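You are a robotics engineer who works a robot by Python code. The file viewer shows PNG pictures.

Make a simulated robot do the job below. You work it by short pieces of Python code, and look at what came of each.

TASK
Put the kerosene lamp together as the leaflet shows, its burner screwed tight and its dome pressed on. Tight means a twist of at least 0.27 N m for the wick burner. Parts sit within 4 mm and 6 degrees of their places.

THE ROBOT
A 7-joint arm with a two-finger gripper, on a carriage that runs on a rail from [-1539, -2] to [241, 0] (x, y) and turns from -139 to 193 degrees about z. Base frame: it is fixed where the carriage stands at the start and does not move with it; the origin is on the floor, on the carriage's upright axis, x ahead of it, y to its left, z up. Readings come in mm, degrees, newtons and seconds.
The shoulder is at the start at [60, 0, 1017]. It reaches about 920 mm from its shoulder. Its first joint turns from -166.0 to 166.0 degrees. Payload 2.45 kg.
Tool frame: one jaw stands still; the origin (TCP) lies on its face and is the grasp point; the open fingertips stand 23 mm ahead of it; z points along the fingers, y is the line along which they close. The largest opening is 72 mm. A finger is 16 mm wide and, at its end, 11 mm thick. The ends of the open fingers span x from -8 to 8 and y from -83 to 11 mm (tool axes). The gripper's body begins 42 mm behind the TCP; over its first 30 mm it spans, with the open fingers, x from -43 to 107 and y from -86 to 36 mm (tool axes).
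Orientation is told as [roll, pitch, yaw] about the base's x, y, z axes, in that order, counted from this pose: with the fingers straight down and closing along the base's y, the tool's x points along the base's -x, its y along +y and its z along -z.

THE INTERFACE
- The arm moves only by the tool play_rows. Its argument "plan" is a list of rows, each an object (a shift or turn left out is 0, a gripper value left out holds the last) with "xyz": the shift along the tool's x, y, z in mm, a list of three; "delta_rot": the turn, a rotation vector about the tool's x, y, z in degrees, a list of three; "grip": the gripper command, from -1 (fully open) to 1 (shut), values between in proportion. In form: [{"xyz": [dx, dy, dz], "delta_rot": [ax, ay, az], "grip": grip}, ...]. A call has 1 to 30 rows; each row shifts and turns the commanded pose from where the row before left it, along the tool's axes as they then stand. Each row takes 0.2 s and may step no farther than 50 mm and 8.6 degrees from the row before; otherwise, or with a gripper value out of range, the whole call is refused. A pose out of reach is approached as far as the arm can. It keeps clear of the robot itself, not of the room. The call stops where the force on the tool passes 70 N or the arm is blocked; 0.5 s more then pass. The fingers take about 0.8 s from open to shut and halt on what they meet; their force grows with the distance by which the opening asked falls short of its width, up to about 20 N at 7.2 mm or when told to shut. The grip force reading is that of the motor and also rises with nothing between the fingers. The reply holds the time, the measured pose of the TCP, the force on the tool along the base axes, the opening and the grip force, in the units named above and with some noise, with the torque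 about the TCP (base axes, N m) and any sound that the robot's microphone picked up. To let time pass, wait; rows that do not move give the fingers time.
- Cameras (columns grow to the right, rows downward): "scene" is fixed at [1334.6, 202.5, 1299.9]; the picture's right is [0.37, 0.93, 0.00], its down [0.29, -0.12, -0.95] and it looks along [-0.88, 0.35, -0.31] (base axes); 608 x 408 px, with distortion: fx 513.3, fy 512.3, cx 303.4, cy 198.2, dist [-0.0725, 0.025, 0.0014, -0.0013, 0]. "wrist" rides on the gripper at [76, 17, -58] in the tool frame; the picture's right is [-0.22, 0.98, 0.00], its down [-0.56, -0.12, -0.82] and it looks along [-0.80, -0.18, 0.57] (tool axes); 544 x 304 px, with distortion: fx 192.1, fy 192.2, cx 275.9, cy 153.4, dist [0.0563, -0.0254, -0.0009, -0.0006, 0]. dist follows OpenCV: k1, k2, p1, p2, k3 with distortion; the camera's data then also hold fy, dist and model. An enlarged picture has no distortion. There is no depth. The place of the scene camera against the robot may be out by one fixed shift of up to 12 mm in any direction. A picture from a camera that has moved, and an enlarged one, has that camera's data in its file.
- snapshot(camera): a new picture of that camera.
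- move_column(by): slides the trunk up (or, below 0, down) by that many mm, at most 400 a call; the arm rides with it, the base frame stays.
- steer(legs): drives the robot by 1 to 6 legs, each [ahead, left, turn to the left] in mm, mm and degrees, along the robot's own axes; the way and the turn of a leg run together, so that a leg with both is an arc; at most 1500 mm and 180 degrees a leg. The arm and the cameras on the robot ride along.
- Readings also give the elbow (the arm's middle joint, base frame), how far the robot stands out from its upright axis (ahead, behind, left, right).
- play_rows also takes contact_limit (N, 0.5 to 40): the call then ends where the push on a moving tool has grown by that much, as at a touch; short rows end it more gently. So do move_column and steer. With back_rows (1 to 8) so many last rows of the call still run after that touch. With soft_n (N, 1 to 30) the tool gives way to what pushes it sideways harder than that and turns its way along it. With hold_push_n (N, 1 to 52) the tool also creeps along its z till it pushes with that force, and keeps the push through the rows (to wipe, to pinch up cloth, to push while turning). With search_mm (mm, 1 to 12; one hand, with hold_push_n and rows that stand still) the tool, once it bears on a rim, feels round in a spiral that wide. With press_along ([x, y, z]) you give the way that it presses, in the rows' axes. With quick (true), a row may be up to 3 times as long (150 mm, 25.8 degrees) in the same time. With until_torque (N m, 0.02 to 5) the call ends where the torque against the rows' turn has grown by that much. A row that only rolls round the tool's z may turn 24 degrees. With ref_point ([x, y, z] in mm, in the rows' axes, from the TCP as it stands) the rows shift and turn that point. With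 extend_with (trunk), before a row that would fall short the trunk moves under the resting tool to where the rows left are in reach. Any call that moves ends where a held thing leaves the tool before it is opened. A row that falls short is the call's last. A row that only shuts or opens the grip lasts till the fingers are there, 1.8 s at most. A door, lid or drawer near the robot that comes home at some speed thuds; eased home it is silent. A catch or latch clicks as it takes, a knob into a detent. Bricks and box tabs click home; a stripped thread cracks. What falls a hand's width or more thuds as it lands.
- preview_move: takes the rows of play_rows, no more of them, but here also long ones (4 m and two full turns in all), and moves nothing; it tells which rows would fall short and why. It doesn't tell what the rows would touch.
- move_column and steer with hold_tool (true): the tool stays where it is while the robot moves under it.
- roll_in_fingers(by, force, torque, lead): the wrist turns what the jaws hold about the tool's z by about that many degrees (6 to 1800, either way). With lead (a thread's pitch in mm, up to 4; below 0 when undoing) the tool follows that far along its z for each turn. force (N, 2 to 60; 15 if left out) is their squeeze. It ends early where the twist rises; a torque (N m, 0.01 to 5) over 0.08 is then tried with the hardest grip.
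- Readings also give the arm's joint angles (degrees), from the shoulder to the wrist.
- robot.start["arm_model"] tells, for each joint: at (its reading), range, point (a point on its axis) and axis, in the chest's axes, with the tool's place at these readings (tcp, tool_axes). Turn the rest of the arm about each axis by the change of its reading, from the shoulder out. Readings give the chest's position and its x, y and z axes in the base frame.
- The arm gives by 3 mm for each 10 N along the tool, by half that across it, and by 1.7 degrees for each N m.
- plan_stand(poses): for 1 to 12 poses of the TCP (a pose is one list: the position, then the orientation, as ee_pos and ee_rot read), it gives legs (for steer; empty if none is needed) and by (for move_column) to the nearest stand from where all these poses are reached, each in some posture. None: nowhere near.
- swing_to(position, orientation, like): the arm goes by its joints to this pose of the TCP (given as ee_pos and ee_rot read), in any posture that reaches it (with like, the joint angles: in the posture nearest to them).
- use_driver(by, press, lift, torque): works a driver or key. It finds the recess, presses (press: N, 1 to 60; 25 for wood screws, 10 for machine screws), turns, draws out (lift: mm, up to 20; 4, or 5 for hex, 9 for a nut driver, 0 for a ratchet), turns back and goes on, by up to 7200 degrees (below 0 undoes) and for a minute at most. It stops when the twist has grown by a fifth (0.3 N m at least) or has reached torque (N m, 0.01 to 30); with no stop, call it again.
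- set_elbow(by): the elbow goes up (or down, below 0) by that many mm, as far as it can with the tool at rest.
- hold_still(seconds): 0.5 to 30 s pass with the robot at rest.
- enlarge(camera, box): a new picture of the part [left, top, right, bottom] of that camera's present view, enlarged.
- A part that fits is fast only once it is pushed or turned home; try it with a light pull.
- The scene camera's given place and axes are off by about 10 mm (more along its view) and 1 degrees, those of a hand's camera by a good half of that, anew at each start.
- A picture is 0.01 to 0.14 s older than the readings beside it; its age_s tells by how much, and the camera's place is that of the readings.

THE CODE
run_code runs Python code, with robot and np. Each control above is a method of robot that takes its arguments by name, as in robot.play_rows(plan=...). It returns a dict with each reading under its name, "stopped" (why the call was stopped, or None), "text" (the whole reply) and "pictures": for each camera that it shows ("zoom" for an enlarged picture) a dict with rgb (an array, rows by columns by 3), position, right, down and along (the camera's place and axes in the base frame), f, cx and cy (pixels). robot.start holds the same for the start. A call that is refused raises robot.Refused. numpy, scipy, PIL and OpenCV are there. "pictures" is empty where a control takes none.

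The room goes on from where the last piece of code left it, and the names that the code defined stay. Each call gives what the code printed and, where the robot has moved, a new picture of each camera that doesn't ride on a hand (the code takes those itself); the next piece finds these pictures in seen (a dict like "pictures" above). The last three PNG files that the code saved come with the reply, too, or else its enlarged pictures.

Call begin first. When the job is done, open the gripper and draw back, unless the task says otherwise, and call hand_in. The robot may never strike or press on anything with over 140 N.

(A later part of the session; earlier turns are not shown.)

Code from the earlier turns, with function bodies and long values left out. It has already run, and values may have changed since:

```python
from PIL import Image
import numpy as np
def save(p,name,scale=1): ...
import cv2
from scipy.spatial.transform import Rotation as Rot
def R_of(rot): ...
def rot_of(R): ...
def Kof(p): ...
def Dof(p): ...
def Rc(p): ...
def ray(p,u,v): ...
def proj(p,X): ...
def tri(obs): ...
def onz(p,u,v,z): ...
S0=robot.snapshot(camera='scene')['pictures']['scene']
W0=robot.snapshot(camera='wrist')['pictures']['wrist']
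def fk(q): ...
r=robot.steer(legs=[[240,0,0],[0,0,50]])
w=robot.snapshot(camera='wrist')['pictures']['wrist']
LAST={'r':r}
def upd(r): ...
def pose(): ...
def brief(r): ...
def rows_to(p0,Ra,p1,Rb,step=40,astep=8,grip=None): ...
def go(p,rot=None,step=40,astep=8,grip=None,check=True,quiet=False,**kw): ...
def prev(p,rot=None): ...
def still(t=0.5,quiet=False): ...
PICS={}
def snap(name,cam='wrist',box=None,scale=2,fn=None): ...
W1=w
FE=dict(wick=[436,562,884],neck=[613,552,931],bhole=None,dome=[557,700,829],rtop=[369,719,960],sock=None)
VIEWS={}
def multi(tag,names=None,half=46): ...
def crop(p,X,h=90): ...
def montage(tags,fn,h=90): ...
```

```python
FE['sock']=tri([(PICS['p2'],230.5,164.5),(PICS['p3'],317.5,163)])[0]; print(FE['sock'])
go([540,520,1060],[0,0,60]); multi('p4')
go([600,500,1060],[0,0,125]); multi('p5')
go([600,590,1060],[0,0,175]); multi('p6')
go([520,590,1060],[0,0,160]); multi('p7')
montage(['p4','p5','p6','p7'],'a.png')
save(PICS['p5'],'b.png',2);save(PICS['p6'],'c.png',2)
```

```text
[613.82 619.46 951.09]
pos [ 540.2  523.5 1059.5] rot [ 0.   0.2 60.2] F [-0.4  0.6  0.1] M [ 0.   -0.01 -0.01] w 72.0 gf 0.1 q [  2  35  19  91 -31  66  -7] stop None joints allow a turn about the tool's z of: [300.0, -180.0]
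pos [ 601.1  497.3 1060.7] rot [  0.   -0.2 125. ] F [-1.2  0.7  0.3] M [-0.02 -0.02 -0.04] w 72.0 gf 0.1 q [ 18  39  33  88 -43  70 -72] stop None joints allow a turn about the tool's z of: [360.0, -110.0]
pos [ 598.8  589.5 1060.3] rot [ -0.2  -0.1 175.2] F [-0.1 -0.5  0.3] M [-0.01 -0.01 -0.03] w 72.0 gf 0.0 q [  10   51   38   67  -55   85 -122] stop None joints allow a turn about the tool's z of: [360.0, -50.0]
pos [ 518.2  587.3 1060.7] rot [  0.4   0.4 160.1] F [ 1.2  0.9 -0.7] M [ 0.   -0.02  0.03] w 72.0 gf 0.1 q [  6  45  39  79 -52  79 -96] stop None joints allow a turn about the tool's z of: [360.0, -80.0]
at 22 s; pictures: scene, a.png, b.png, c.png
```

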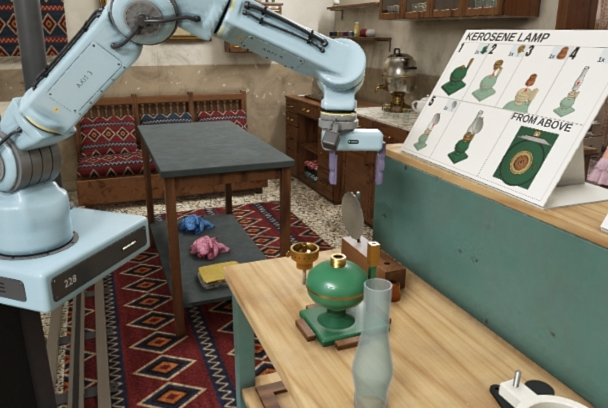

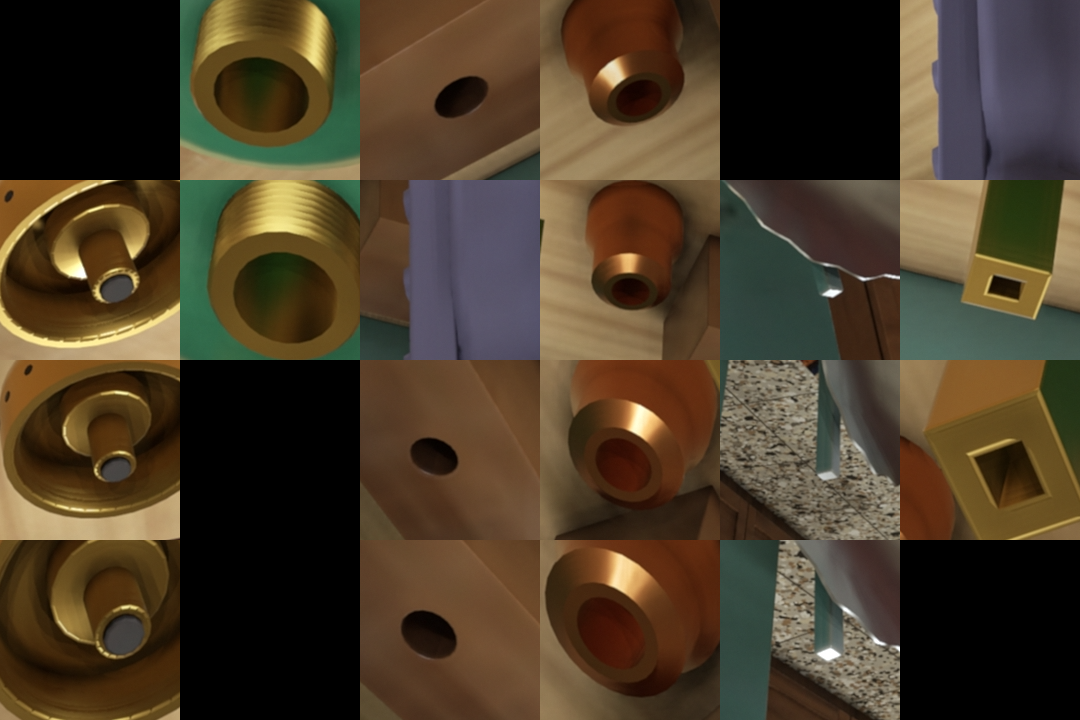

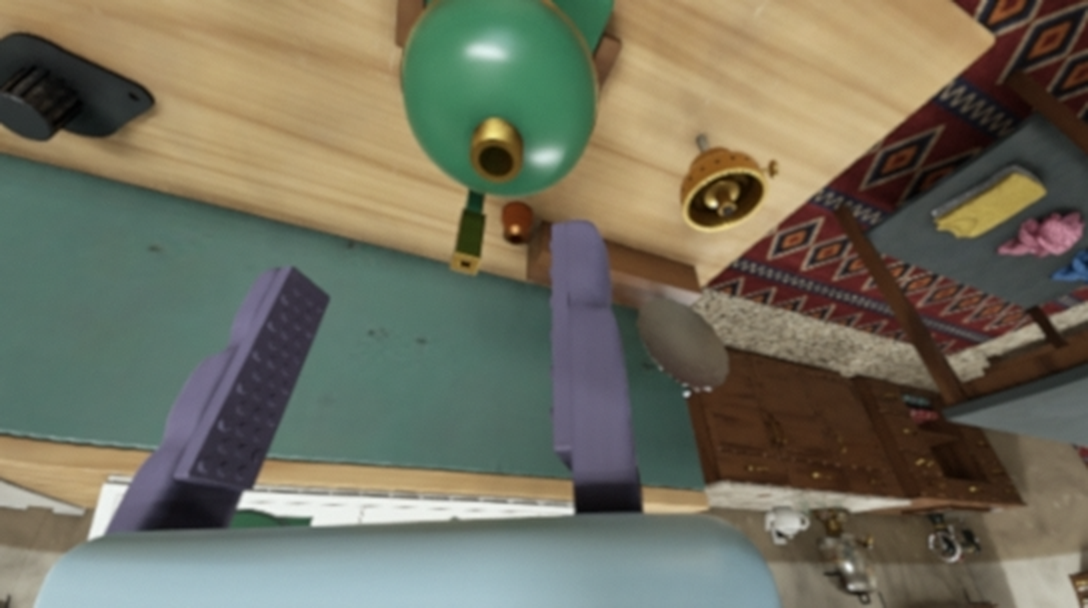

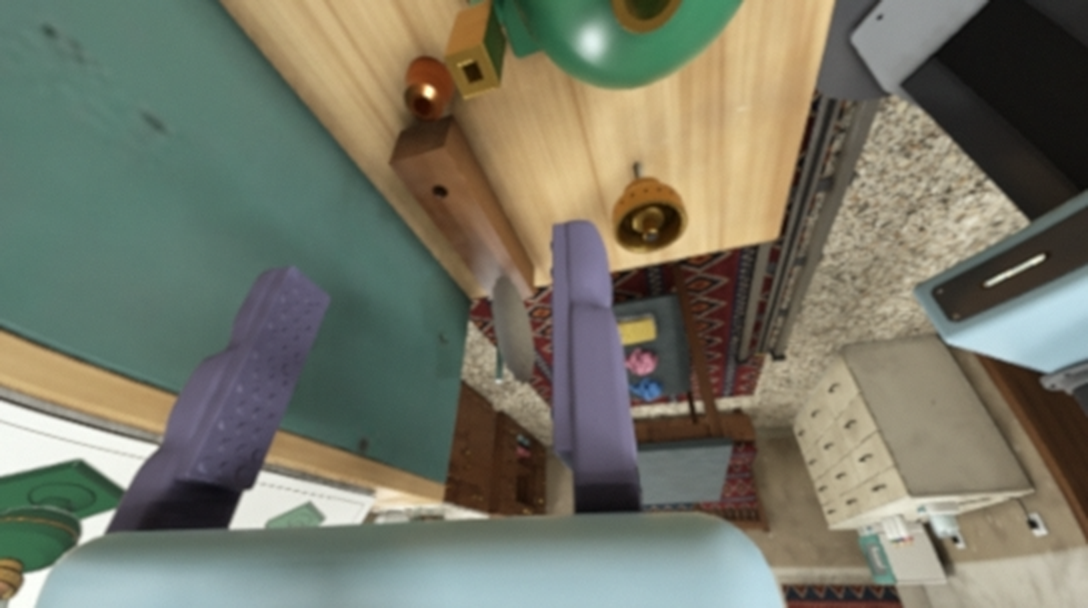

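```python
from scipy.optimize import least_squares
M={'p0':dict(wick=(83.5,97.5),neck=(267,98),bhole=(453.5,96.5),dome=(629.5,97),rtop=(812.5,94)),
'p1':dict(wick=(87.5,281),neck=(264.5,286),bhole=(458.5,280.5),dome=(631,283.5),rtop=(841,285)),
'p2':dict(wick=(97.5,466),neck=(260,476),rtop=(826.5,468)),
'p3':dict(wick=(69,650),bhole=(478,633.5),dome=(640,642),sock=(1031,562)),
'p4':dict(neck=(261,94.5),bhole=(461,97),dome=(638,97)),
'p5':dict(wick=(116.5,288),neck=(285,297),dome=(630,290),rtop=(831,292),sock=(1005,288)),
'p6':dict(wick=(116,469),bhole=(434.5,456.5),dome=(622.5,465),rtop=(828,475),sock=(1008.5,475)),
'p7':dict(wick=(124,635),bhole=(429,634.5),dome=(611,633),rtop=(828,654))}
OBS=[]
for t,d in M.items():
    for n,(u,v) in d.items():
        p=VIEWS[t][n]; X=FE[n] if not(n=='sock' and t=='p3') else [636.99,609.74,960.]
        o=crop(p,X)[1]; OBS.append((t,n,p,u%180+o[0]-0.5,v%180+o[1]-0.5))
for n in VIEWS['p5']: print(VIEWS['p5'][n]['position'],VIEWS['p5'][n]['along']*100,VIEWS['p5'][n]['f'])
def corr(p,x):
    q=dict(p);R=Rc(p); q['position']=np.array(p['position'])+R@x[:3]
    R2=R@Rot.from_rotvec(np.radians(x[3:6])).as_matrix(); q['right'],q['down'],q['along']=R2.T; return q
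names=list(FE)
def res(x):
    out=[]
    for t,n,p,u,v in OBS:
        q=corr(p,x[:6]);X=x[6+3*names.index(n):][:3]
        out+=list((proj(q,X)[0]-[u,v])/p['f']*np.linalg.norm(X-q['position']))
    return np.array(out+list(x[:3]*0.03)+list(x[3:6]*0.3))
x0=np.r_[np.zeros(6),np.concatenate([FE[n] for n in names])]
s=least_squares(res,x0); HE=s.x[:6]; print('HE',HE,'rms',np.sqrt(np.mean(s.fun**2)))
cov=np.linalg.inv(s.jac.T@s.jac)*np.mean(s.fun**2); sd=np.sqrt(np.diag(cov)); print(sd[:6])
for i,n in enumerate(names): print(n,s.x[6+3*i:9+3*i],sd[6+3*i:9+3*i])
for (t,n,*_),e in zip(OBS,s.fun[:-6].reshape(-1,2)): print(t,n,e,end='; ')
```

```text
[ 629.8  425.6 1117.3] [-31.24  76.06 -56.92] 1141.4
[ 629.8  425.6 1117.3] [-31.24  76.06 -56.92] 1149.4
[ 629.8  425.6 1117.3] [-31.24  76.06 -56.92] 1139.6
[ 629.8  425.6 1117.3] [-31.24  76.06 -56.92] 1141.8
[ 629.8  425.6 1117.3] [-31.24  76.06 -56.92] 1154.9
[ 629.8  425.6 1117.3] [-31.24  76.06 -56.92] 1139.4
HE [ -0.31  33.12 -19.31  -0.34   0.1    0.24] rms 0.5345743816279978
[ 0.41 10.97  7.8   0.06  0.07  0.09]
wick [437.32 558.17 939.  ] [ 0.23  0.23 13.43]
neck [608.85 549.27 983.9 ] [ 0.45  0.45 13.37]
bhole [494.49 719.09 892.21] [ 0.3   0.45 13.47]
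dome [556.03 697.09 883.22] [ 0.29  0.44 13.44]
rtop [ 370.43  711.34 1012.23] [ 0.45  0.48 13.46]
sock [609.12 617.36 997.46] [ 0.41  0.41 13.43]
p0 wick [0.   0.77]; p0 neck [-0.19 -0.1 ]; p0 bhole [-0.24 -0.58]; p0 dome [ 0.44 -0.09]; p0 rtop [-0.6   0.68]; p1 wick [ 0.13 -0.52]; p1 neck [-0.4   0.32]; p1 bhole [ 0.18 -0.48]; p1 dome [ 1.03 -0.25]; p1 rtop [ 0.15 -0.46]; p2 wick [ 0.35 -0.53]; p2 neck [ 0.6  -0.59]; p2 rtop [0.47 0.34]; p3 wick [-0.13  0.59]; p3 bhole [-0.77  0.  ]; p3 dome [-0.66  0.48]; p3 sock [0.05 0.47]; p4 neck [0.47 1.17]; p4 bhole [0.61 0.86]; p4 dome [0.57 1.03]; p5 wick [ 0.23 -0.88]; p5 neck [ 0.28 -0.56]; p5 dome [ 0.39 -1.1 ]; p5 rtop [ 0.36 -1.16]; p5 sock [ 0.17 -0.86]; p6 wick [-0.73  0.84]; p6 bhole [-0.45  0.35]; p6 dome [0.01 0.2 ]; p6 rtop [-0.63  0.63]; p6 sock [-0.36  0.4 ]; p7 wick [-0.44 -0.09]; p7 bhole [-0.28 -0.16]; p7 dome [-0.2  -0.54]; p7 rtop [-0.27 -0.1 ];
at 22 s; pictures: none, as the robot has not moved
```

```python
def RT(yaw,ty=0,tx=0): return R_of([0,0,yaw])@Rot.from_euler('yx',[ty,tx],degrees=True).as_matrix()
for i,n in enumerate(names): FE[n]=s.x[6+3*i:9+3*i]-[0,0,40]
go([520,540,1090],RT(100))
go([500,560,1090],RT(80,30)); multi('p8')
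go([470,430,1060],RT(70,-20)); multi('p9')
go([500,480,1080],RT(70,0,25)); multi('p10')
go([460,520,1080],RT(60,10,-25)); multi('p11')
montage(['p8','p9','p10','p11'],'a.png')
save(PICS['p8'],'b.png',2);save(PICS['p9'],'c.png',2)
```

```text
pos [ 520.3  542.7 1087.3] rot [-0.2  0.  99.8] F [ 0.8 -0.4  0. ] M [-0.01 -0.02 -0.04] w 72.0 gf 0.1 q [  5  35  28  87 -39  73 -42] stop None joints allow a turn about the tool's z of: [330.0, -140.0]
pos [ 501.2  559.2 1090.1] rot [ 0.2 29.8 80. ] F [ 0.   0.5 -0.7] M [ 0.04 -0.02 -0.01] w 72.0 gf 0.1 q [-11  49  14  60 -58 126 -50] stop None joints allow a turn about the tool's z of: [300.0, -130.0]
pos [ 468.2  431.1 1060.2] rot [  0.  -20.1  69.9] F [-0.4  0.1  0.7] M [-0.01 -0.02  0.02] w 72.0 gf 0.0 q [ 12  16  27 128 -21  22   3] stop None joints allow a turn about the tool's z of: [320.0, -210.0]
pos [ 500.   478.5 1080.8] rot [-24.7  -0.2  70.2] F [ 0.2 -0.1  0.5] M [-0.01  0.03  0.01] w 72.0 gf 0.1 q [-12  26  12 105 -55  67   8] stop None joints allow a turn about the tool's z of: [310.0, -180.0]
pos [ 462.   521.8 1078.2] rot [24.9  9.4 64.2] F [ 0.2  0.7 -0.2] M [ 0.03 -0.04 -0.03] w 72.0 gf 0.0 q [ 11  36  30  93 -12  75 -21] stop None joints allow a turn about the tool's z of: [290.0, -190.0]
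at 32 s; pictures: scene, a.png, b.png, c.png
```

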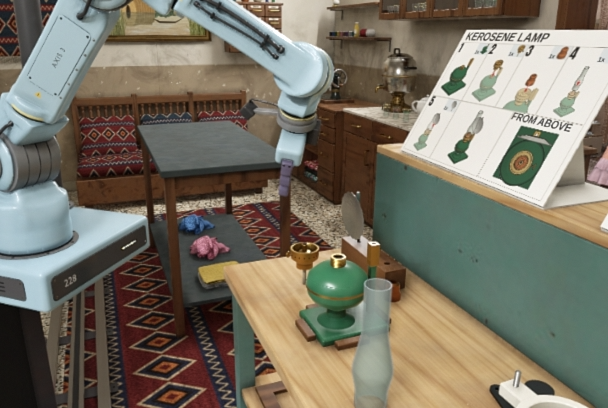

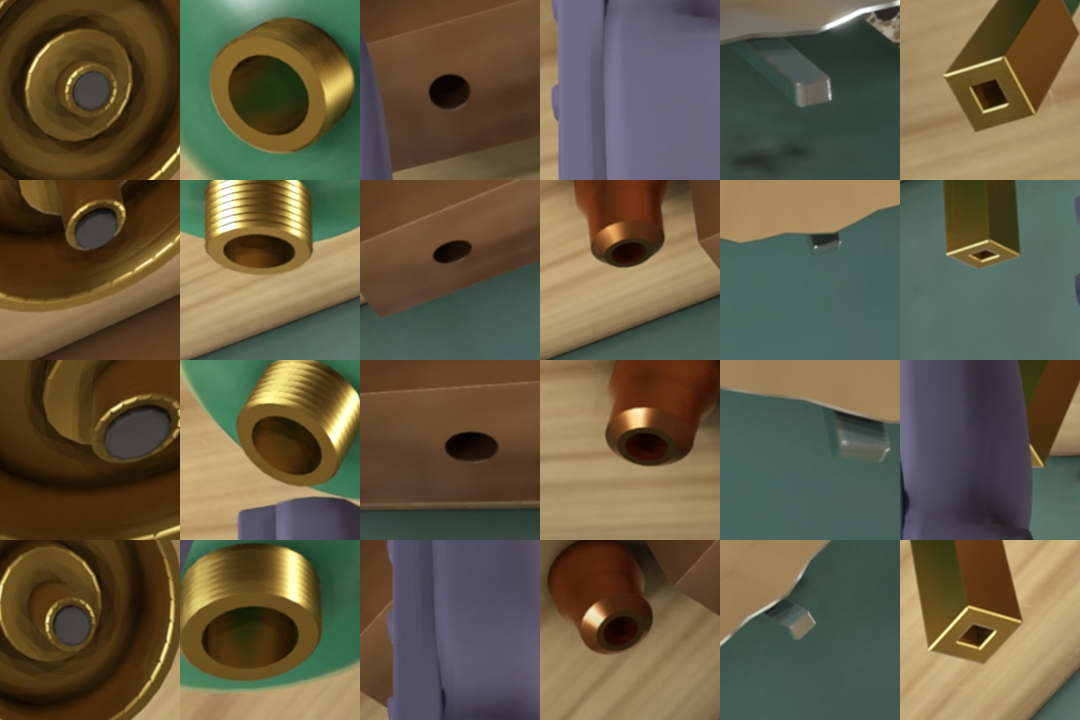

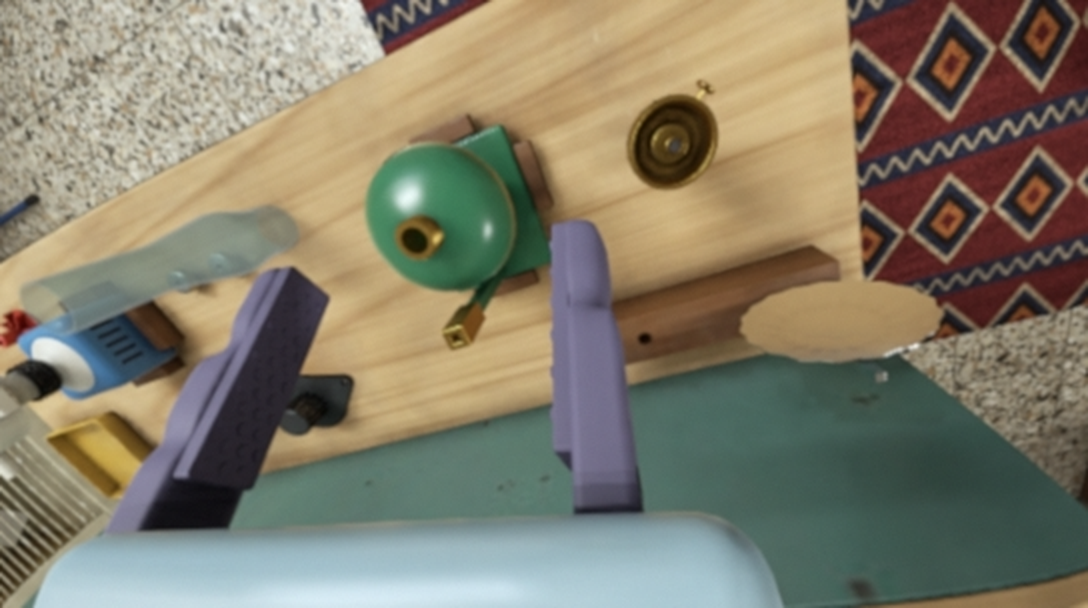

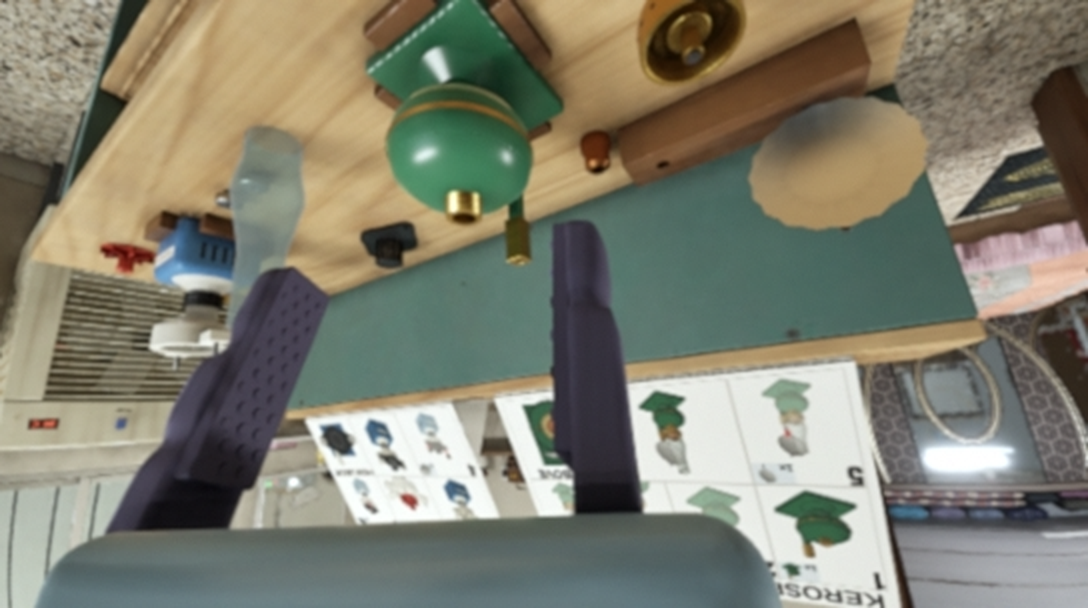

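```python
M2={'p8':dict(wick=(91.5,91),neck=(269,95),bhole=(450,91.5),rtop=(814,93),sock=(989,95)),
'p9':dict(wick=(96,230),neck=(259,251),bhole=(452,251.5),dome=(627,252.5),rtop=(825,249),sock=(983,256)),
'p10':dict(wick=(138,433),neck=(286.5,446),bhole=(471.5,447),dome=(645,444),rtop=(864,452)),
'p11':dict(wick=(71.5,626),neck=(250.5,637),dome=(622,631),rtop=(803,628),sock=(975.5,635))}
for t,d in M2.items():
    for n,(u,v) in d.items():
        p=VIEWS[t][n]; o=crop(p,FE[n])[1]; OBS.append((t,n,p,u%180+o[0]-0.5,v%180+o[1]-0.5))
def fitHE(sp=0.5,sa=0.1,sm=0.25):
    tags=sorted({o[0] for o in OBS}); N=len(names)
    def res(x):
        out=[]
        for t,n,p,u,v in OBS:
            e=x[6+3*N+6*tags.index(t):][:6]
            q=corr(corr(p,x[:6]),e);X=x[6+3*names.index(n):][:3]
            out+=list((proj(q,X)[0]-[u,v])/p['f']*np.linalg.norm(X-q['position'])/sm)
        e=x[6+3*N:].reshape(-1,6)
        return np.r_[out,x[:3]/4,x[3:6]/0.5,e[:,:3].ravel()/sp,e[:,3:].ravel()/sa]
    x0=np.r_[np.zeros(6),np.concatenate([FE[n] for n in names]),np.zeros(6*len(tags))]
    s=least_squares(res,x0); sd=np.sqrt(np.diag(np.linalg.inv(s.jac.T@s.jac)))
    print('HE',s.x[:6],sd[:6],'chi',np.sqrt(np.sum(s.fun**2)/(len(s.fun)-len(s.x))))
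    for i,n in enumerate(names): print(n,s.x[6+3*i:9+3*i],sd[6+3*i:9+3*i])
    print(np.c_[[int(t[1:]) for t in tags],s.x[6+3*N:].reshape(-1,6)])
    return s
s=fitHE(); HE=s.x[:6]
```

```text
HE [-0.2  -6.96  8.46 -0.41  0.08  0.23] [0.46 0.62 0.73 0.07 0.11 0.09] chi 0.9729016611359852
wick [437.39 558.1  890.62] [0.33 0.31 0.78]
neck [608.89 549.43 935.31] [0.46 0.4  0.76]
bhole [494.72 718.96 844.65] [0.44 0.56 0.94]
dome [556.23 696.86 835.5 ] [0.45 0.54 0.96]
rtop [370.12 711.6  963.66] [0.5  0.55 0.76]
sock [609.12 617.04 949.35] [0.46 0.4  0.75]
[[ 0.   -0.08  0.18  0.27  0.04 -0.    0.05]
 [ 1.   -0.2  -0.21 -0.35 -0.07  0.05 -0.04]
 [10.   -0.24 -1.01 -0.12  0.17 -0.04  0.04]
 [11.    0.14 -0.26  0.06  0.03 -0.08 -0.06]
 [ 2.    0.2  -0.37 -0.08 -0.01  0.1   0.08]
 [ 3.   -0.24  0.31  0.   -0.09 -0.07 -0.01]
 [ 4.    0.28  0.68  0.1  -0.11  0.06  0.01]
 [ 5.   -0.02 -0.32 -0.04  0.11  0.03 -0.04]
 [ 6.   -0.05  0.24  0.02 -0.04 -0.09  0.08]
 [ 7.   -0.23  0.09 -0.04 -0.01 -0.08 -0.01]
 [ 8.    0.26  0.45 -0.06 -0.01  0.07 -0.03]
 [ 9.    0.17  0.13  0.37 -0.02  0.03 -0.06]]
at 32 s; pictures: none, as the robot has not moved
```

```python
for i,n in enumerate(names): FE[n]=s.x[6+3*i:9+3*i].copy()
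def C(p): return corr(p,HE) if p.get('cam','wrist')=='wrist' else corr(p,SE)
SE=np.zeros(6)
def T2B(p,v): return p['tool'][0]+np.atleast_2d(v)@p['tool'][1].T
def draw(p,pts,fn,scale=2,cols=None,corrected=True,r=1):
    im=cv2.resize(p['rgb'],None,fx=scale,fy=scale,interpolation=cv2.INTER_CUBIC)
    q=C(p) if corrected else p
    cols=cols or [(255,0,0),(0,255,255),(255,255,0),(255,0,255),(0,255,0),(255,255,255)]
    for k,P in enumerate(pts):
        for u,v in proj(q,P):
            if abs(u)<3000 and abs(v)<3000: cv2.circle(im,(int((u+.5)*scale*16-8),int((v+.5)*scale*16-8)),r*16,cols[k%len(cols)],-1,cv2.LINE_AA,4)
    if fn: Image.fromarray(im).save(fn)
    return im
still()
p=snap('f',box=[70,90,330,260],fn='tmp.jpg')
def fing(y): return np.array([[x,y,z] for x in(-8,8) for z in np.arange(23,-24,-2.)]+[[x,y,23] for x in np.arange(-8,8,2.)])
draw(p,[T2B(p,fing(0)),T2B(p,fing(-72))],'a.png')
draw(p,[T2B(p,fing(0)),T2B(p,fing(-72))],'b.png',corrected=False)
```

```text
pos [ 462.2  521.8 1078.2] rot [25.2  9.3 64.3] F [-0.4 -0.1  0.1] M [-0.02 -0.03  0.03] w 72.0 gf 0.1 q [ 11  36  31  93 -12  75 -21] stop None mean force: [-0.21, 0.18, -0.34]
at 32 s; pictures: scene, a.png, b.png
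```

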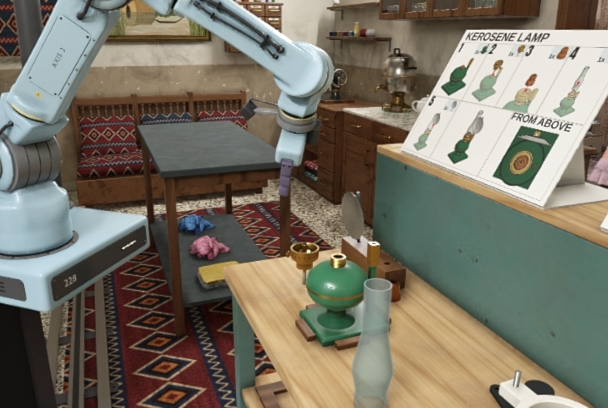

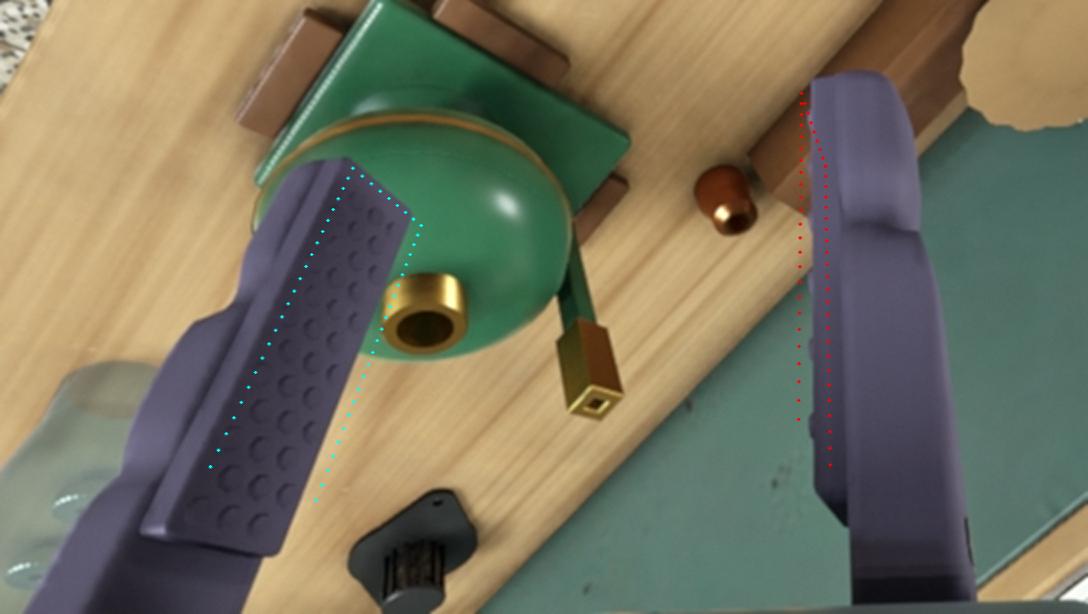

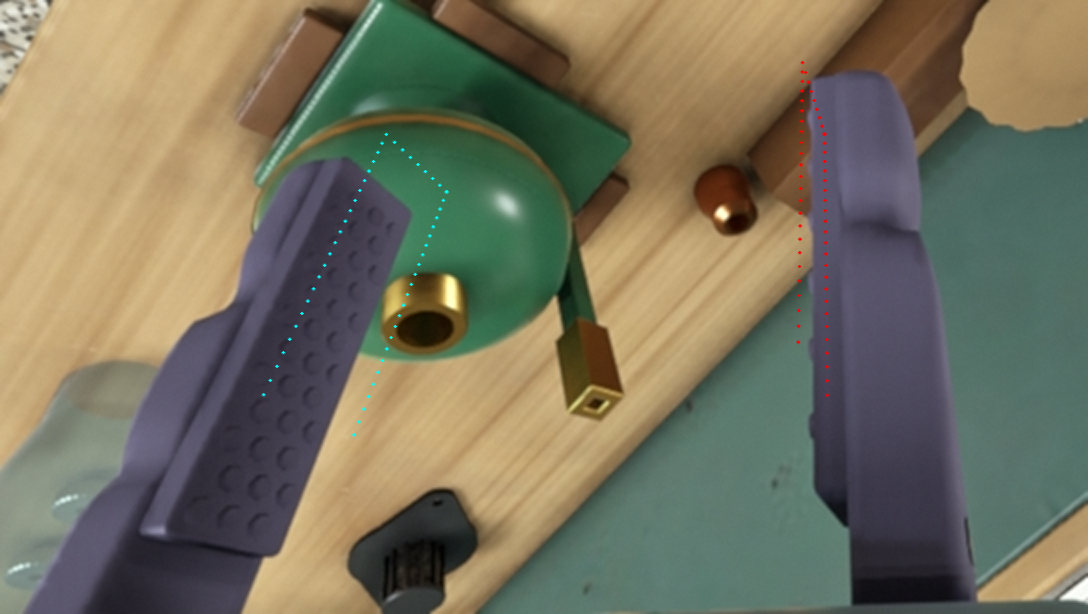

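```python
SV={}
for n in FE:
    u,v=proj(S0,FE[n])[0]
    SV[n]=snap('s_'+n,'scene',[u-45,v-30,u+45,v+30],fn='tmp.jpg')
Image.fromarray(np.hstack([crop(SV[n],FE[n])[0] for n in FE])).save('a.png')
p=snap('s_b','scene',[260,225,350,295],fn='b.png')
p=snap('s_c','scene',[300,270,450,408],fn='c.png')
```

```text
at 32 s; pictures: a.png, b.png, c.png
```

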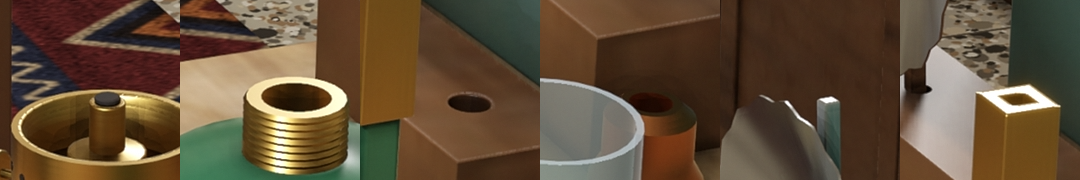

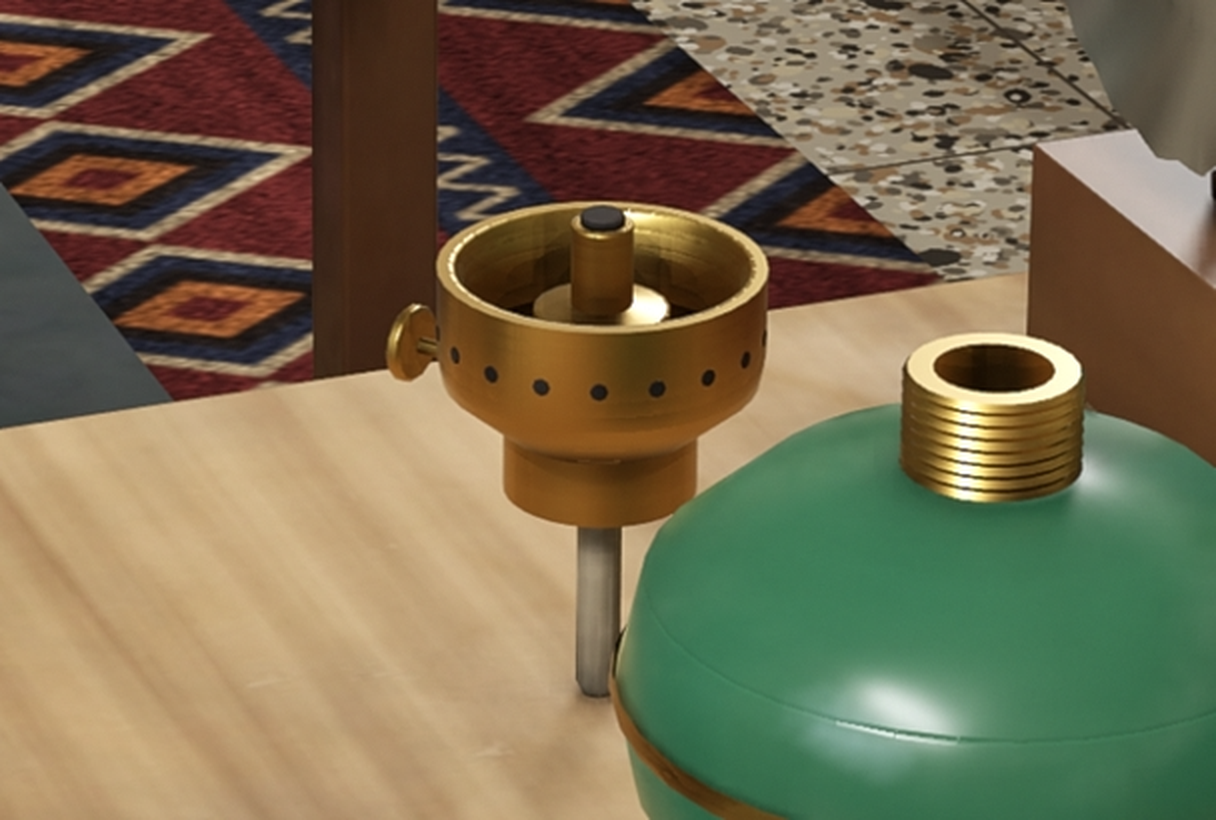

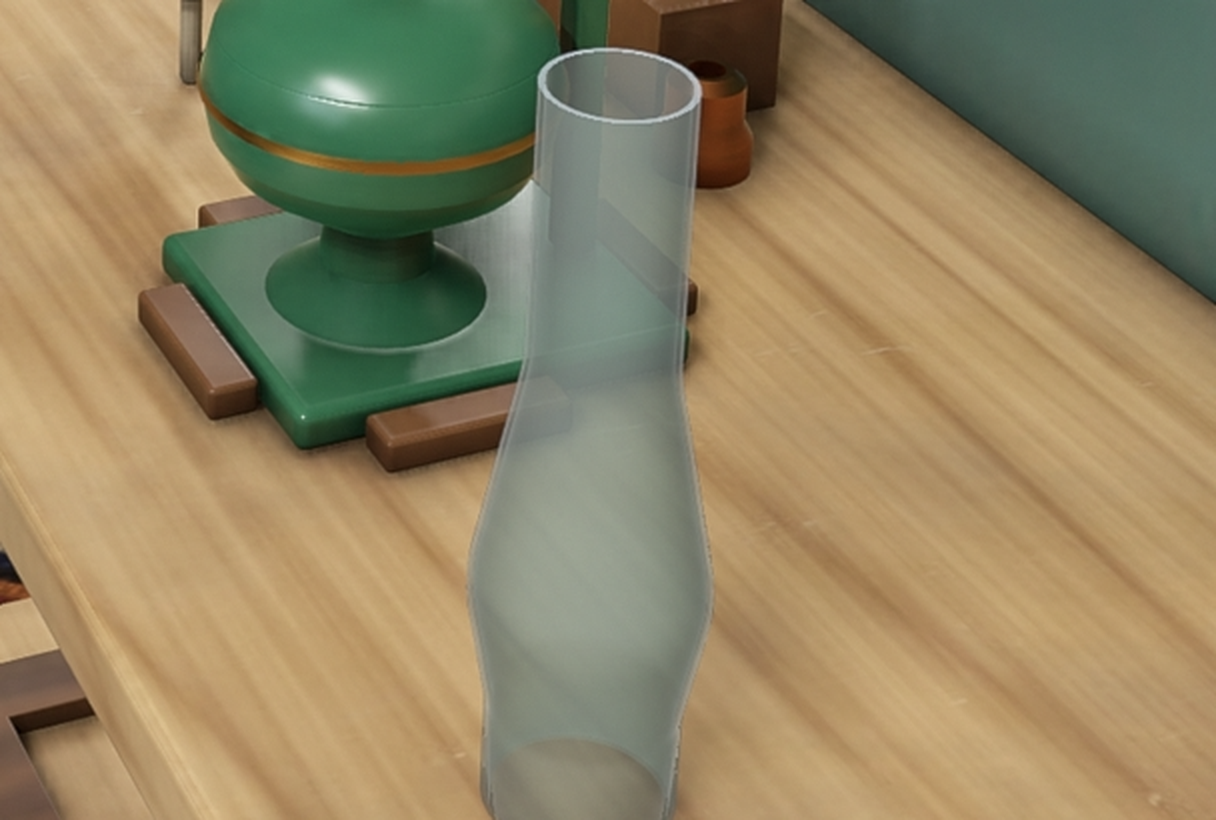

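```python
MS=dict(wick=(108,98),neck=(296,97.5),bhole=(470,103),dome=(652.5,103.5),rtop=(828,100),sock=(1018,99))
SO=[]
for n,(u,v) in MS.items():
    o=crop(SV[n],FE[n])[1]; SO.append((n,SV[n],u%180+o[0]-.5,v%180+o[1]-.5))
def rs(x):
    out=[]
    for n,p,u,v in SO:
        q=corr(p,x); out+=list((proj(q,FE[n])[0]-[u,v])/p['f']*1000/0.5)
    return np.r_[out,x[:3]/10,x[3:]/1]
ss=least_squares(rs,np.zeros(6)); SE=ss.x; print(SE,ss.fun*0.5)
def circ(c,r,n=48,R=np.eye(3)):
    a=np.linspace(0,2*np.pi,n,endpoint=False); return np.array(c)+np.c_[r*np.cos(a),r*np.sin(a),0*a]@R.T
def axis_rz(p,u,v,xy):
    # silhouette point -> radius and height about a vertical axis
    o,d=ray(C(p),u,v); t=np.dot(np.array(xy[:2])-o[:2],d[:2])/np.dot(d[:2],d[:2]); X=o+t*d
    return np.array([np.cross(d[:2]/np.linalg.norm(d[:2]),X[:2]-xy[:2]),X[2]])
p=PICS['s_b']
for n,(u,v) in dict(rimL=(436,268),rimR=(770,268),cupbotL=(441,372),cupbotR=(763,378),collL=(504,490),collR=(696,490),wickL=(577,688),wickR=(620,600),tubeL=(571,228),tubeR=(635,228),hubL=(534,310),hubR=(669,310),knob=(408,342)).items():
    print(n,axis_rz(p,u/2-.25,v/2-.25,FE['wick']))
for n,(u,v) in dict(L=(903,369),R=(1084,369),bL=(902,465),bR=(1082,465),iL=(934,368),iR=(1055,368)).items():
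    print('neck',n,axis_rz(p,u/2-.25,v/2-.25,FE['neck']))
print('knob',tri([(C(p),204,171),(C(PICS['v1b']),117.5,24.5),(C(PICS['p2']),361,54.5)]))
p=PICS['s_c']
print('chim top',tri([(C(p),309.5,42.5),(C(W0),455,186),(C(PICS['p8']),23,155)]))
for n,(u,v) in dict(R1=(747,88),R2=(747,118),R3=(753,140),R4=(750,175)).items():
    print('dome',n,axis_rz(p,u/2-.25,v/2-.25,FE['dome']))
```

```text
[-10.25   5.45   7.77   0.39   0.25  -0.34] [-0.07  0.23  0.09  0.13  0.05 -0.12 -0.21 -0.11  0.3  -0.04 -0.14 -0.09
 -0.51  0.27  0.39  0.2   0.13 -0.17]
rimL [ 28.88 881.35]
rimR [-29.14 881.9 ]
cupbotL [ 28.02 861.67]
cupbotR [-28.25 861.07]
collL [ 16.95 838.94]
collR [-16.82 839.26]
wickL [  3.86 800.32]
wickR [ -3.64 817.66]
tubeL [  5.47 888.72]
tubeR [ -5.63 888.82]
hubL [ 11.82 873.28]
hubR [-11.69 873.5 ]
knob [ 33.77 867.47]
neck L [ 13.05 934.88]
neck R [-13.14 935.97]
neck bL [ 12.85 919.62]
neck bR [-13.34 920.74]
neck iL [  8.56 935.17]
neck iR [ -8.95 935.9 ]
knob (array([406.05, 534.05, 857.88]), [np.float64(0.30946349898742265), np.float64(0.5253556073857066), np.float64(0.7347013956204499)])
chim top (array([813.17, 506.22, 989.92]), [np.float64(1.2830120694129497), np.float64(2.07032681985493), np.float64(2.056463644313832)])
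dome R1 [-13.28 830.32]
dome R2 [-13.99 819.21]
dome R3 [-16.48 811.27]
dome R4 [-16.33 798.03]
at 32 s; pictures: none, as the robot has not moved
```

```python
def meas(n=3):
    P=[];Q=[];F=[]
    for i in range(n):
        r=robot.hold_still(seconds=0.5); P.append(r['ee_pos']);Q.append(R_of(r['ee_rot']));F.append(r['mean force'] if 'mean force' in r else r['ft_force'])
    r=dict(r); r['ee_pos']=np.mean(P,0); r['ee_rot']=rot_of(Rot.from_matrix(np.array(Q)).mean().as_matrix()); r['ft_force']=np.mean(F,0); return upd(r)
def fine(p,rot,n=3,tol=0.35,atol=0.15,**kw):
    Rb=R_of(rot) if np.ndim(rot)==1 else rot
    for i in range(n):
        r=go(p,Rb,quiet=True,**kw)
        if r['stopped']: brief(r); return r
        r=meas(2); p0,Ra=pose()
        if np.linalg.norm(p0-p)<tol and np.degrees(Rot.from_matrix(Ra.T@Rb).magnitude())<atol: break
    brief(r); return r
BY=10; Rb=RT(BY); ydir=Rb[:,1]
BC=FE['wick'].copy()
go([440,580,1040],Rb)
fine(np.r_[BC[:2]+36*ydir[:2],925],Rb,step=25)
def burner_model(c,R=np.eye(3)):
    # c = centre of the cup's rim; R = burner axes (z up)
    z=R[:,2]; return [circ(c,29,60,R),circ(c-20.5*z,28,60,R),circ(c-42.6*z,17,36,R),circ(c-82*z,3.75,12,R),circ(c+7.2*z,5.5,16,R)]
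def fingers(p,w=72,tip=23): 
    f=lambda y:np.array([[x,y,z] for x in(-8,8) for z in np.arange(tip,-24,-2.)]+[[x,y,tip] for x in np.arange(-8,8,2.)])
    return np.vstack([T2B(p,f(0)),T2B(p,f(-w))])
p=snap('t',box=[130,30,340,180],fn='tmp.jpg'); draw(p,burner_model(np.r_[BC[:2],881.6])+[fingers(p)],'a.png')
p=snap('t2','scene',[255,195,365,295],fn='tmp.jpg'); draw(p,burner_model(np.r_[BC[:2],881.6])+[fingers(p)],'b.png')
```

```text
pos [ 439.8  579.6 1041.1] rot [-0.1  0.1  9.7] F [-0.1 -0.7  0.3] M [ 0.02 -0.02  0.  ] w 72.0 gf 0.0 q [-20  36   3  89 -19  64  47] stop None joints allow a turn about the tool's z of: [230.0, -250.0]
pos [429.6 594.3 925.7] rot [ 0.1 -0.3 10.2] F [0.1  0.04 0.34] M [-0.05 -0.01 -0.02] w 72.0 gf 0.0 q [-22  47   3  91 -16  48  54] stop None mean force: [0.41, -0.06, 0.04]
at 40 s; pictures: scene, a.png, b.png
```

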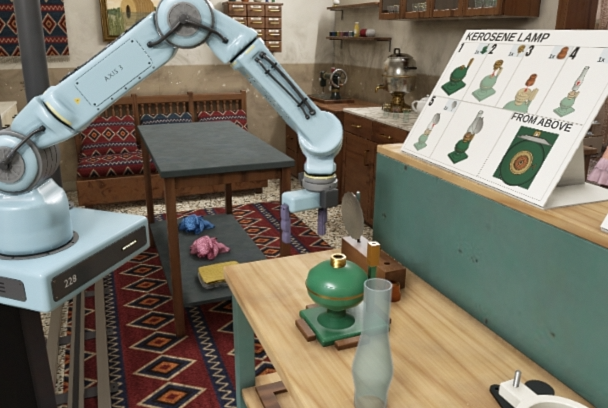

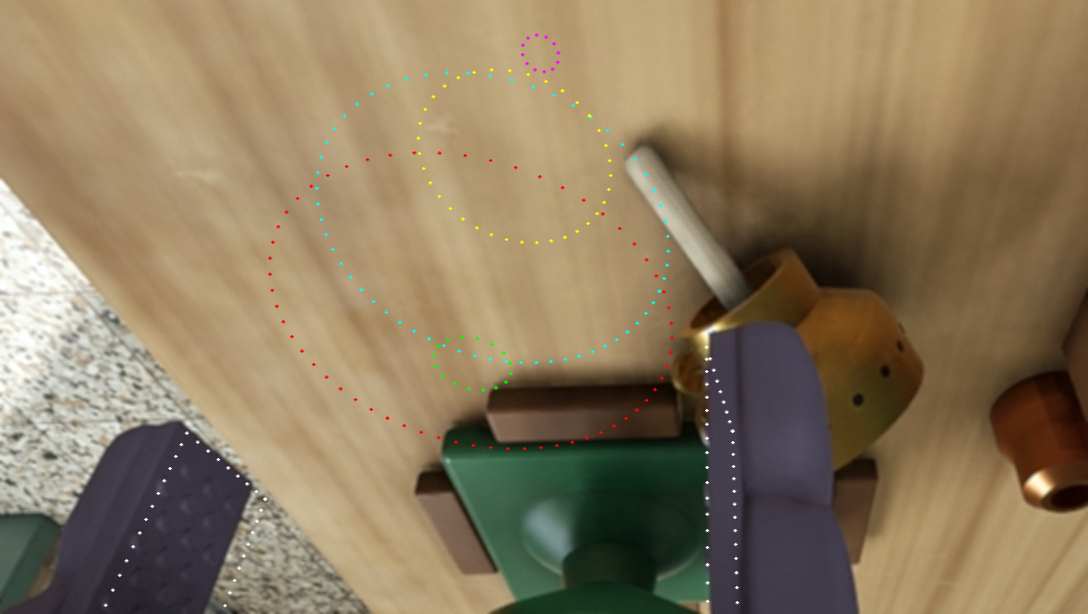

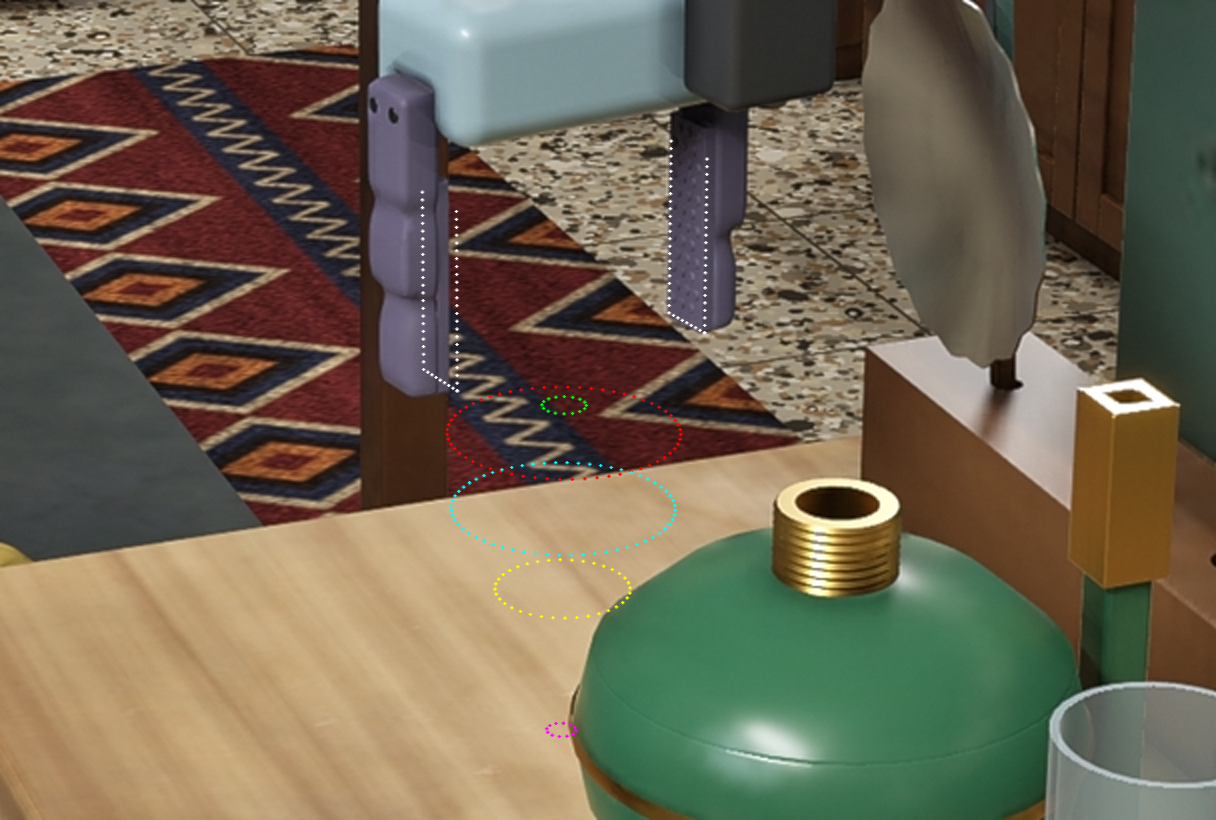

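```python
LOG=[]
def upd(r):
    LAST['r']=r
    known=('clock','ee_pos','ee_rot','ft_force','moment','grip_width','gripper_force','joint angles','elbow','trunk travel','robot x','stands out','chest','joints allow','mean force')
    ex=[l for l in r['text'].split('\n') if not l.startswith(known)]
    if ex and (not LOG or LOG[-1]!=(r['clock'],ex)): LOG.append((r['clock'],ex)); print('  >>',r['clock'],ex)
    return r
def brief(r):
    print(f"t {r['clock']} pos {np.array(r['ee_pos'])} rot {np.array(r['ee_rot'])} F {np.array(r['ft_force'])} M {np.array(r['moment'])} w {r['grip_width']} gf {r['gripper_force']} q {np.round(r['joint angles']).astype(int)} trunk {r['chest position'][2]} stop {r['stopped']}")
snap('l0',fn='a.png')
go([430,594,1000],Rb,step=15)
go([450,560,1000],RT(45,20),step=20,astep=5)
still(2)
snap('l1',fn='b.png')
u,v=proj(C(PICS['l1']),[500,610,820])[0]
snap('l1z',box=[u-70,v-45,u+70,v+45],fn='c.png')
```

```text
t 41.2 pos [ 429.7  593.7 1001. ] rot [ 0.  -0.1  9.9] F [-0.7  0.3  0.4] M [ 0.02 -0.01  0.01] w 72.0 gf 0.1 q [-22  41   3  89 -18  59  50] trunk 1075.8 stop None
t 43.4 pos [ 449.2  559.7 1000. ] rot [ 0.2 20.1 45. ] F [-0.4 -0.3  1.1] M [-0.01 -0.01  0.01] w 72.0 gf 0.2 q [ -9  46  15  82 -26  84   4] trunk 1075.8 stop None
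t 45.4 pos [449.2 560.  999.7] rot [ 0.2 20.1 44.9] F [0.5 1.5 0.3] M [ 0.    0.02 -0.01] w 72.0 gf 0.1 q [ -9  46  15  82 -26  84   4] trunk 1075.8 stop None
at 45 s; pictures: scene, a.png, b.png, c.png
```

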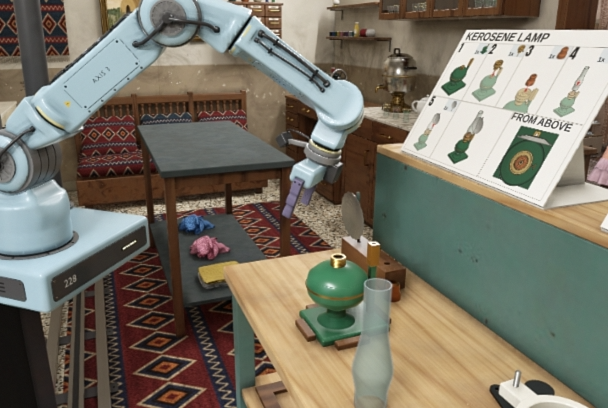

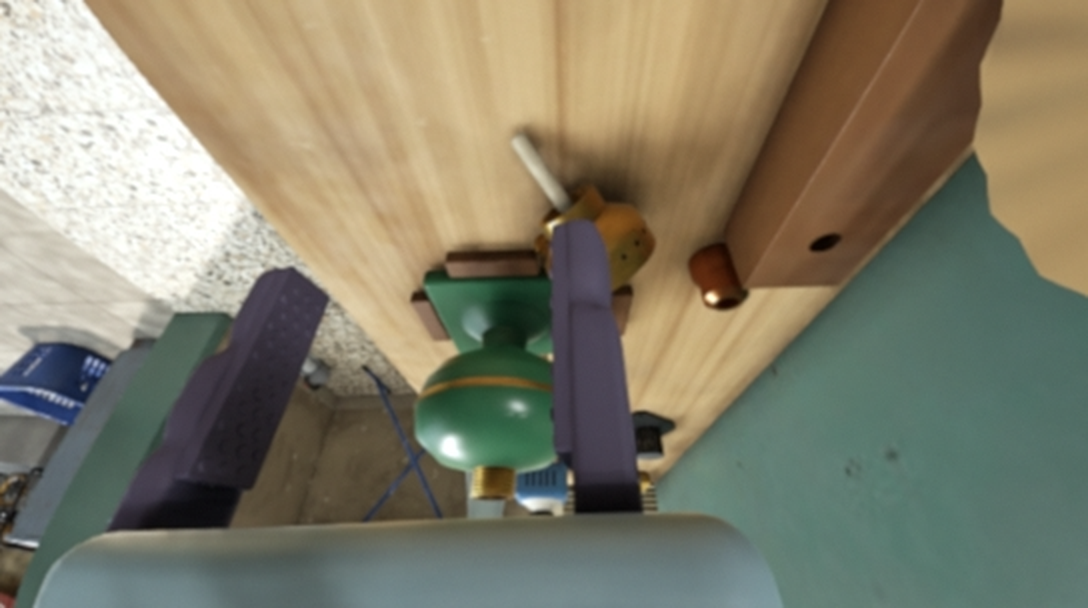

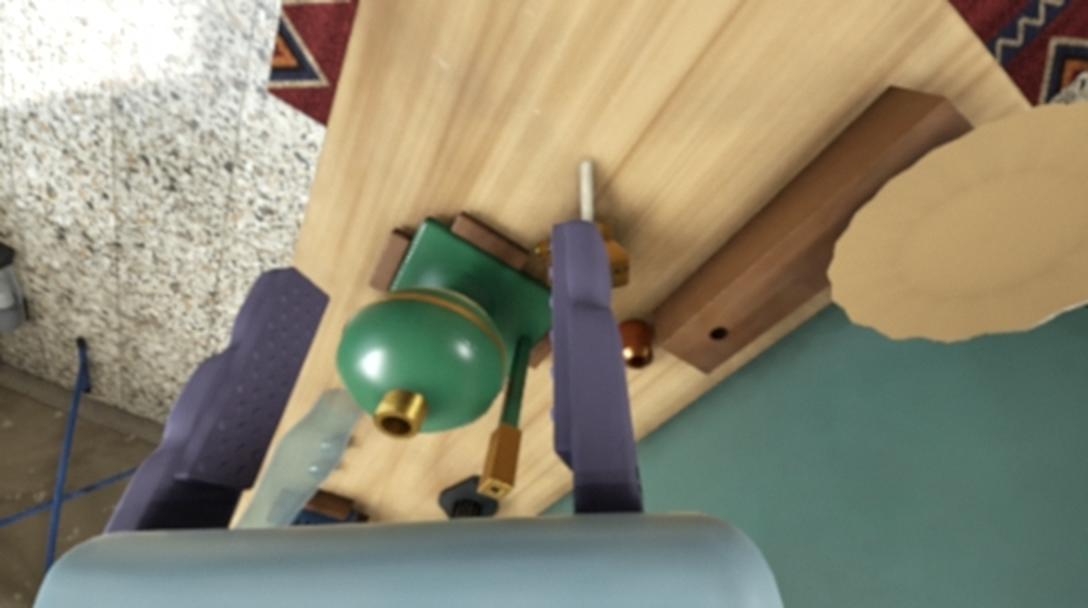

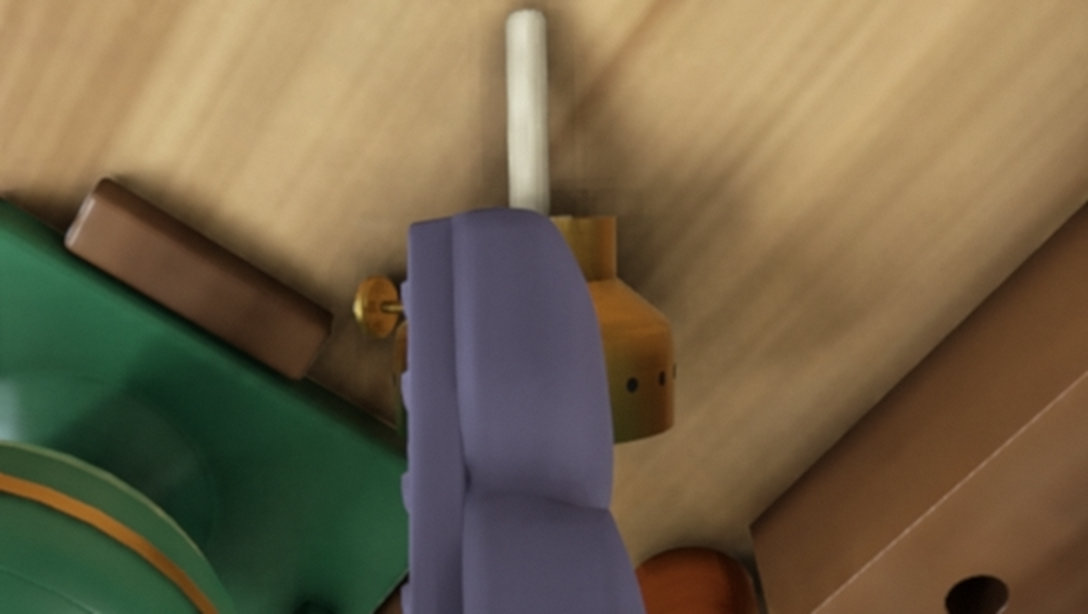

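```python
def look(name,X,half=60,fn=None,scale=2):
    full=snap(name+'_full',fn='tmp.jpg'); u,v=proj(C(full),X)[0]; hv=half*304/544
    u=np.clip(u,half,544-half);v=np.clip(v,hv,304-hv)
    return snap(name,box=[u-half,v-hv,u+half,v+hv],fn=fn or 'tmp.jpg',scale=scale)
go([455,640,1010],RT(45,25),step=20,astep=5); meas(1)
look('l2',[510,615,820],70,'a.png')
go([470,600,1010],RT(100,25),step=20,astep=5); meas(1)
look('l3',[510,615,820],70,'b.png')
go([500,600,1030],RT(175,25),step=20,astep=6); meas(1)
look('l4',[510,615,820],70,'c.png')
```

```text
t 46.8 pos [ 454.8  639.3 1009.6] rot [-0.2 25.  44.9] F [-0.2  0.1  0.5] M [0.04 0.04 0.  ] w 72.0 gf 0.1 q [-14  60  13  50 -37 113  -8] trunk 1075.8 stop None
t 50.1 pos [ 472.   600.8 1009.8] rot [  0.6  25.1 100.5] F [0.4 0.1 0.5] M [-0.01  0.   -0.01] w 72.0 gf 0.1 q [-15  55  18  63 -57 107 -50] trunk 1076.6 stop None
t 53.6 pos [ 499.8  600.3 1028.8] rot [  0.1  25.4 175.2] F [ 0.2 -0.2  0.3] M [-0.03  0.   -0.03] w 72.0 gf 0.0 q [ -8  44  27  86 -71  73 -88] trunk 1076.0 stop None
at 54 s; pictures: scene, a.png, b.png, c.png
```

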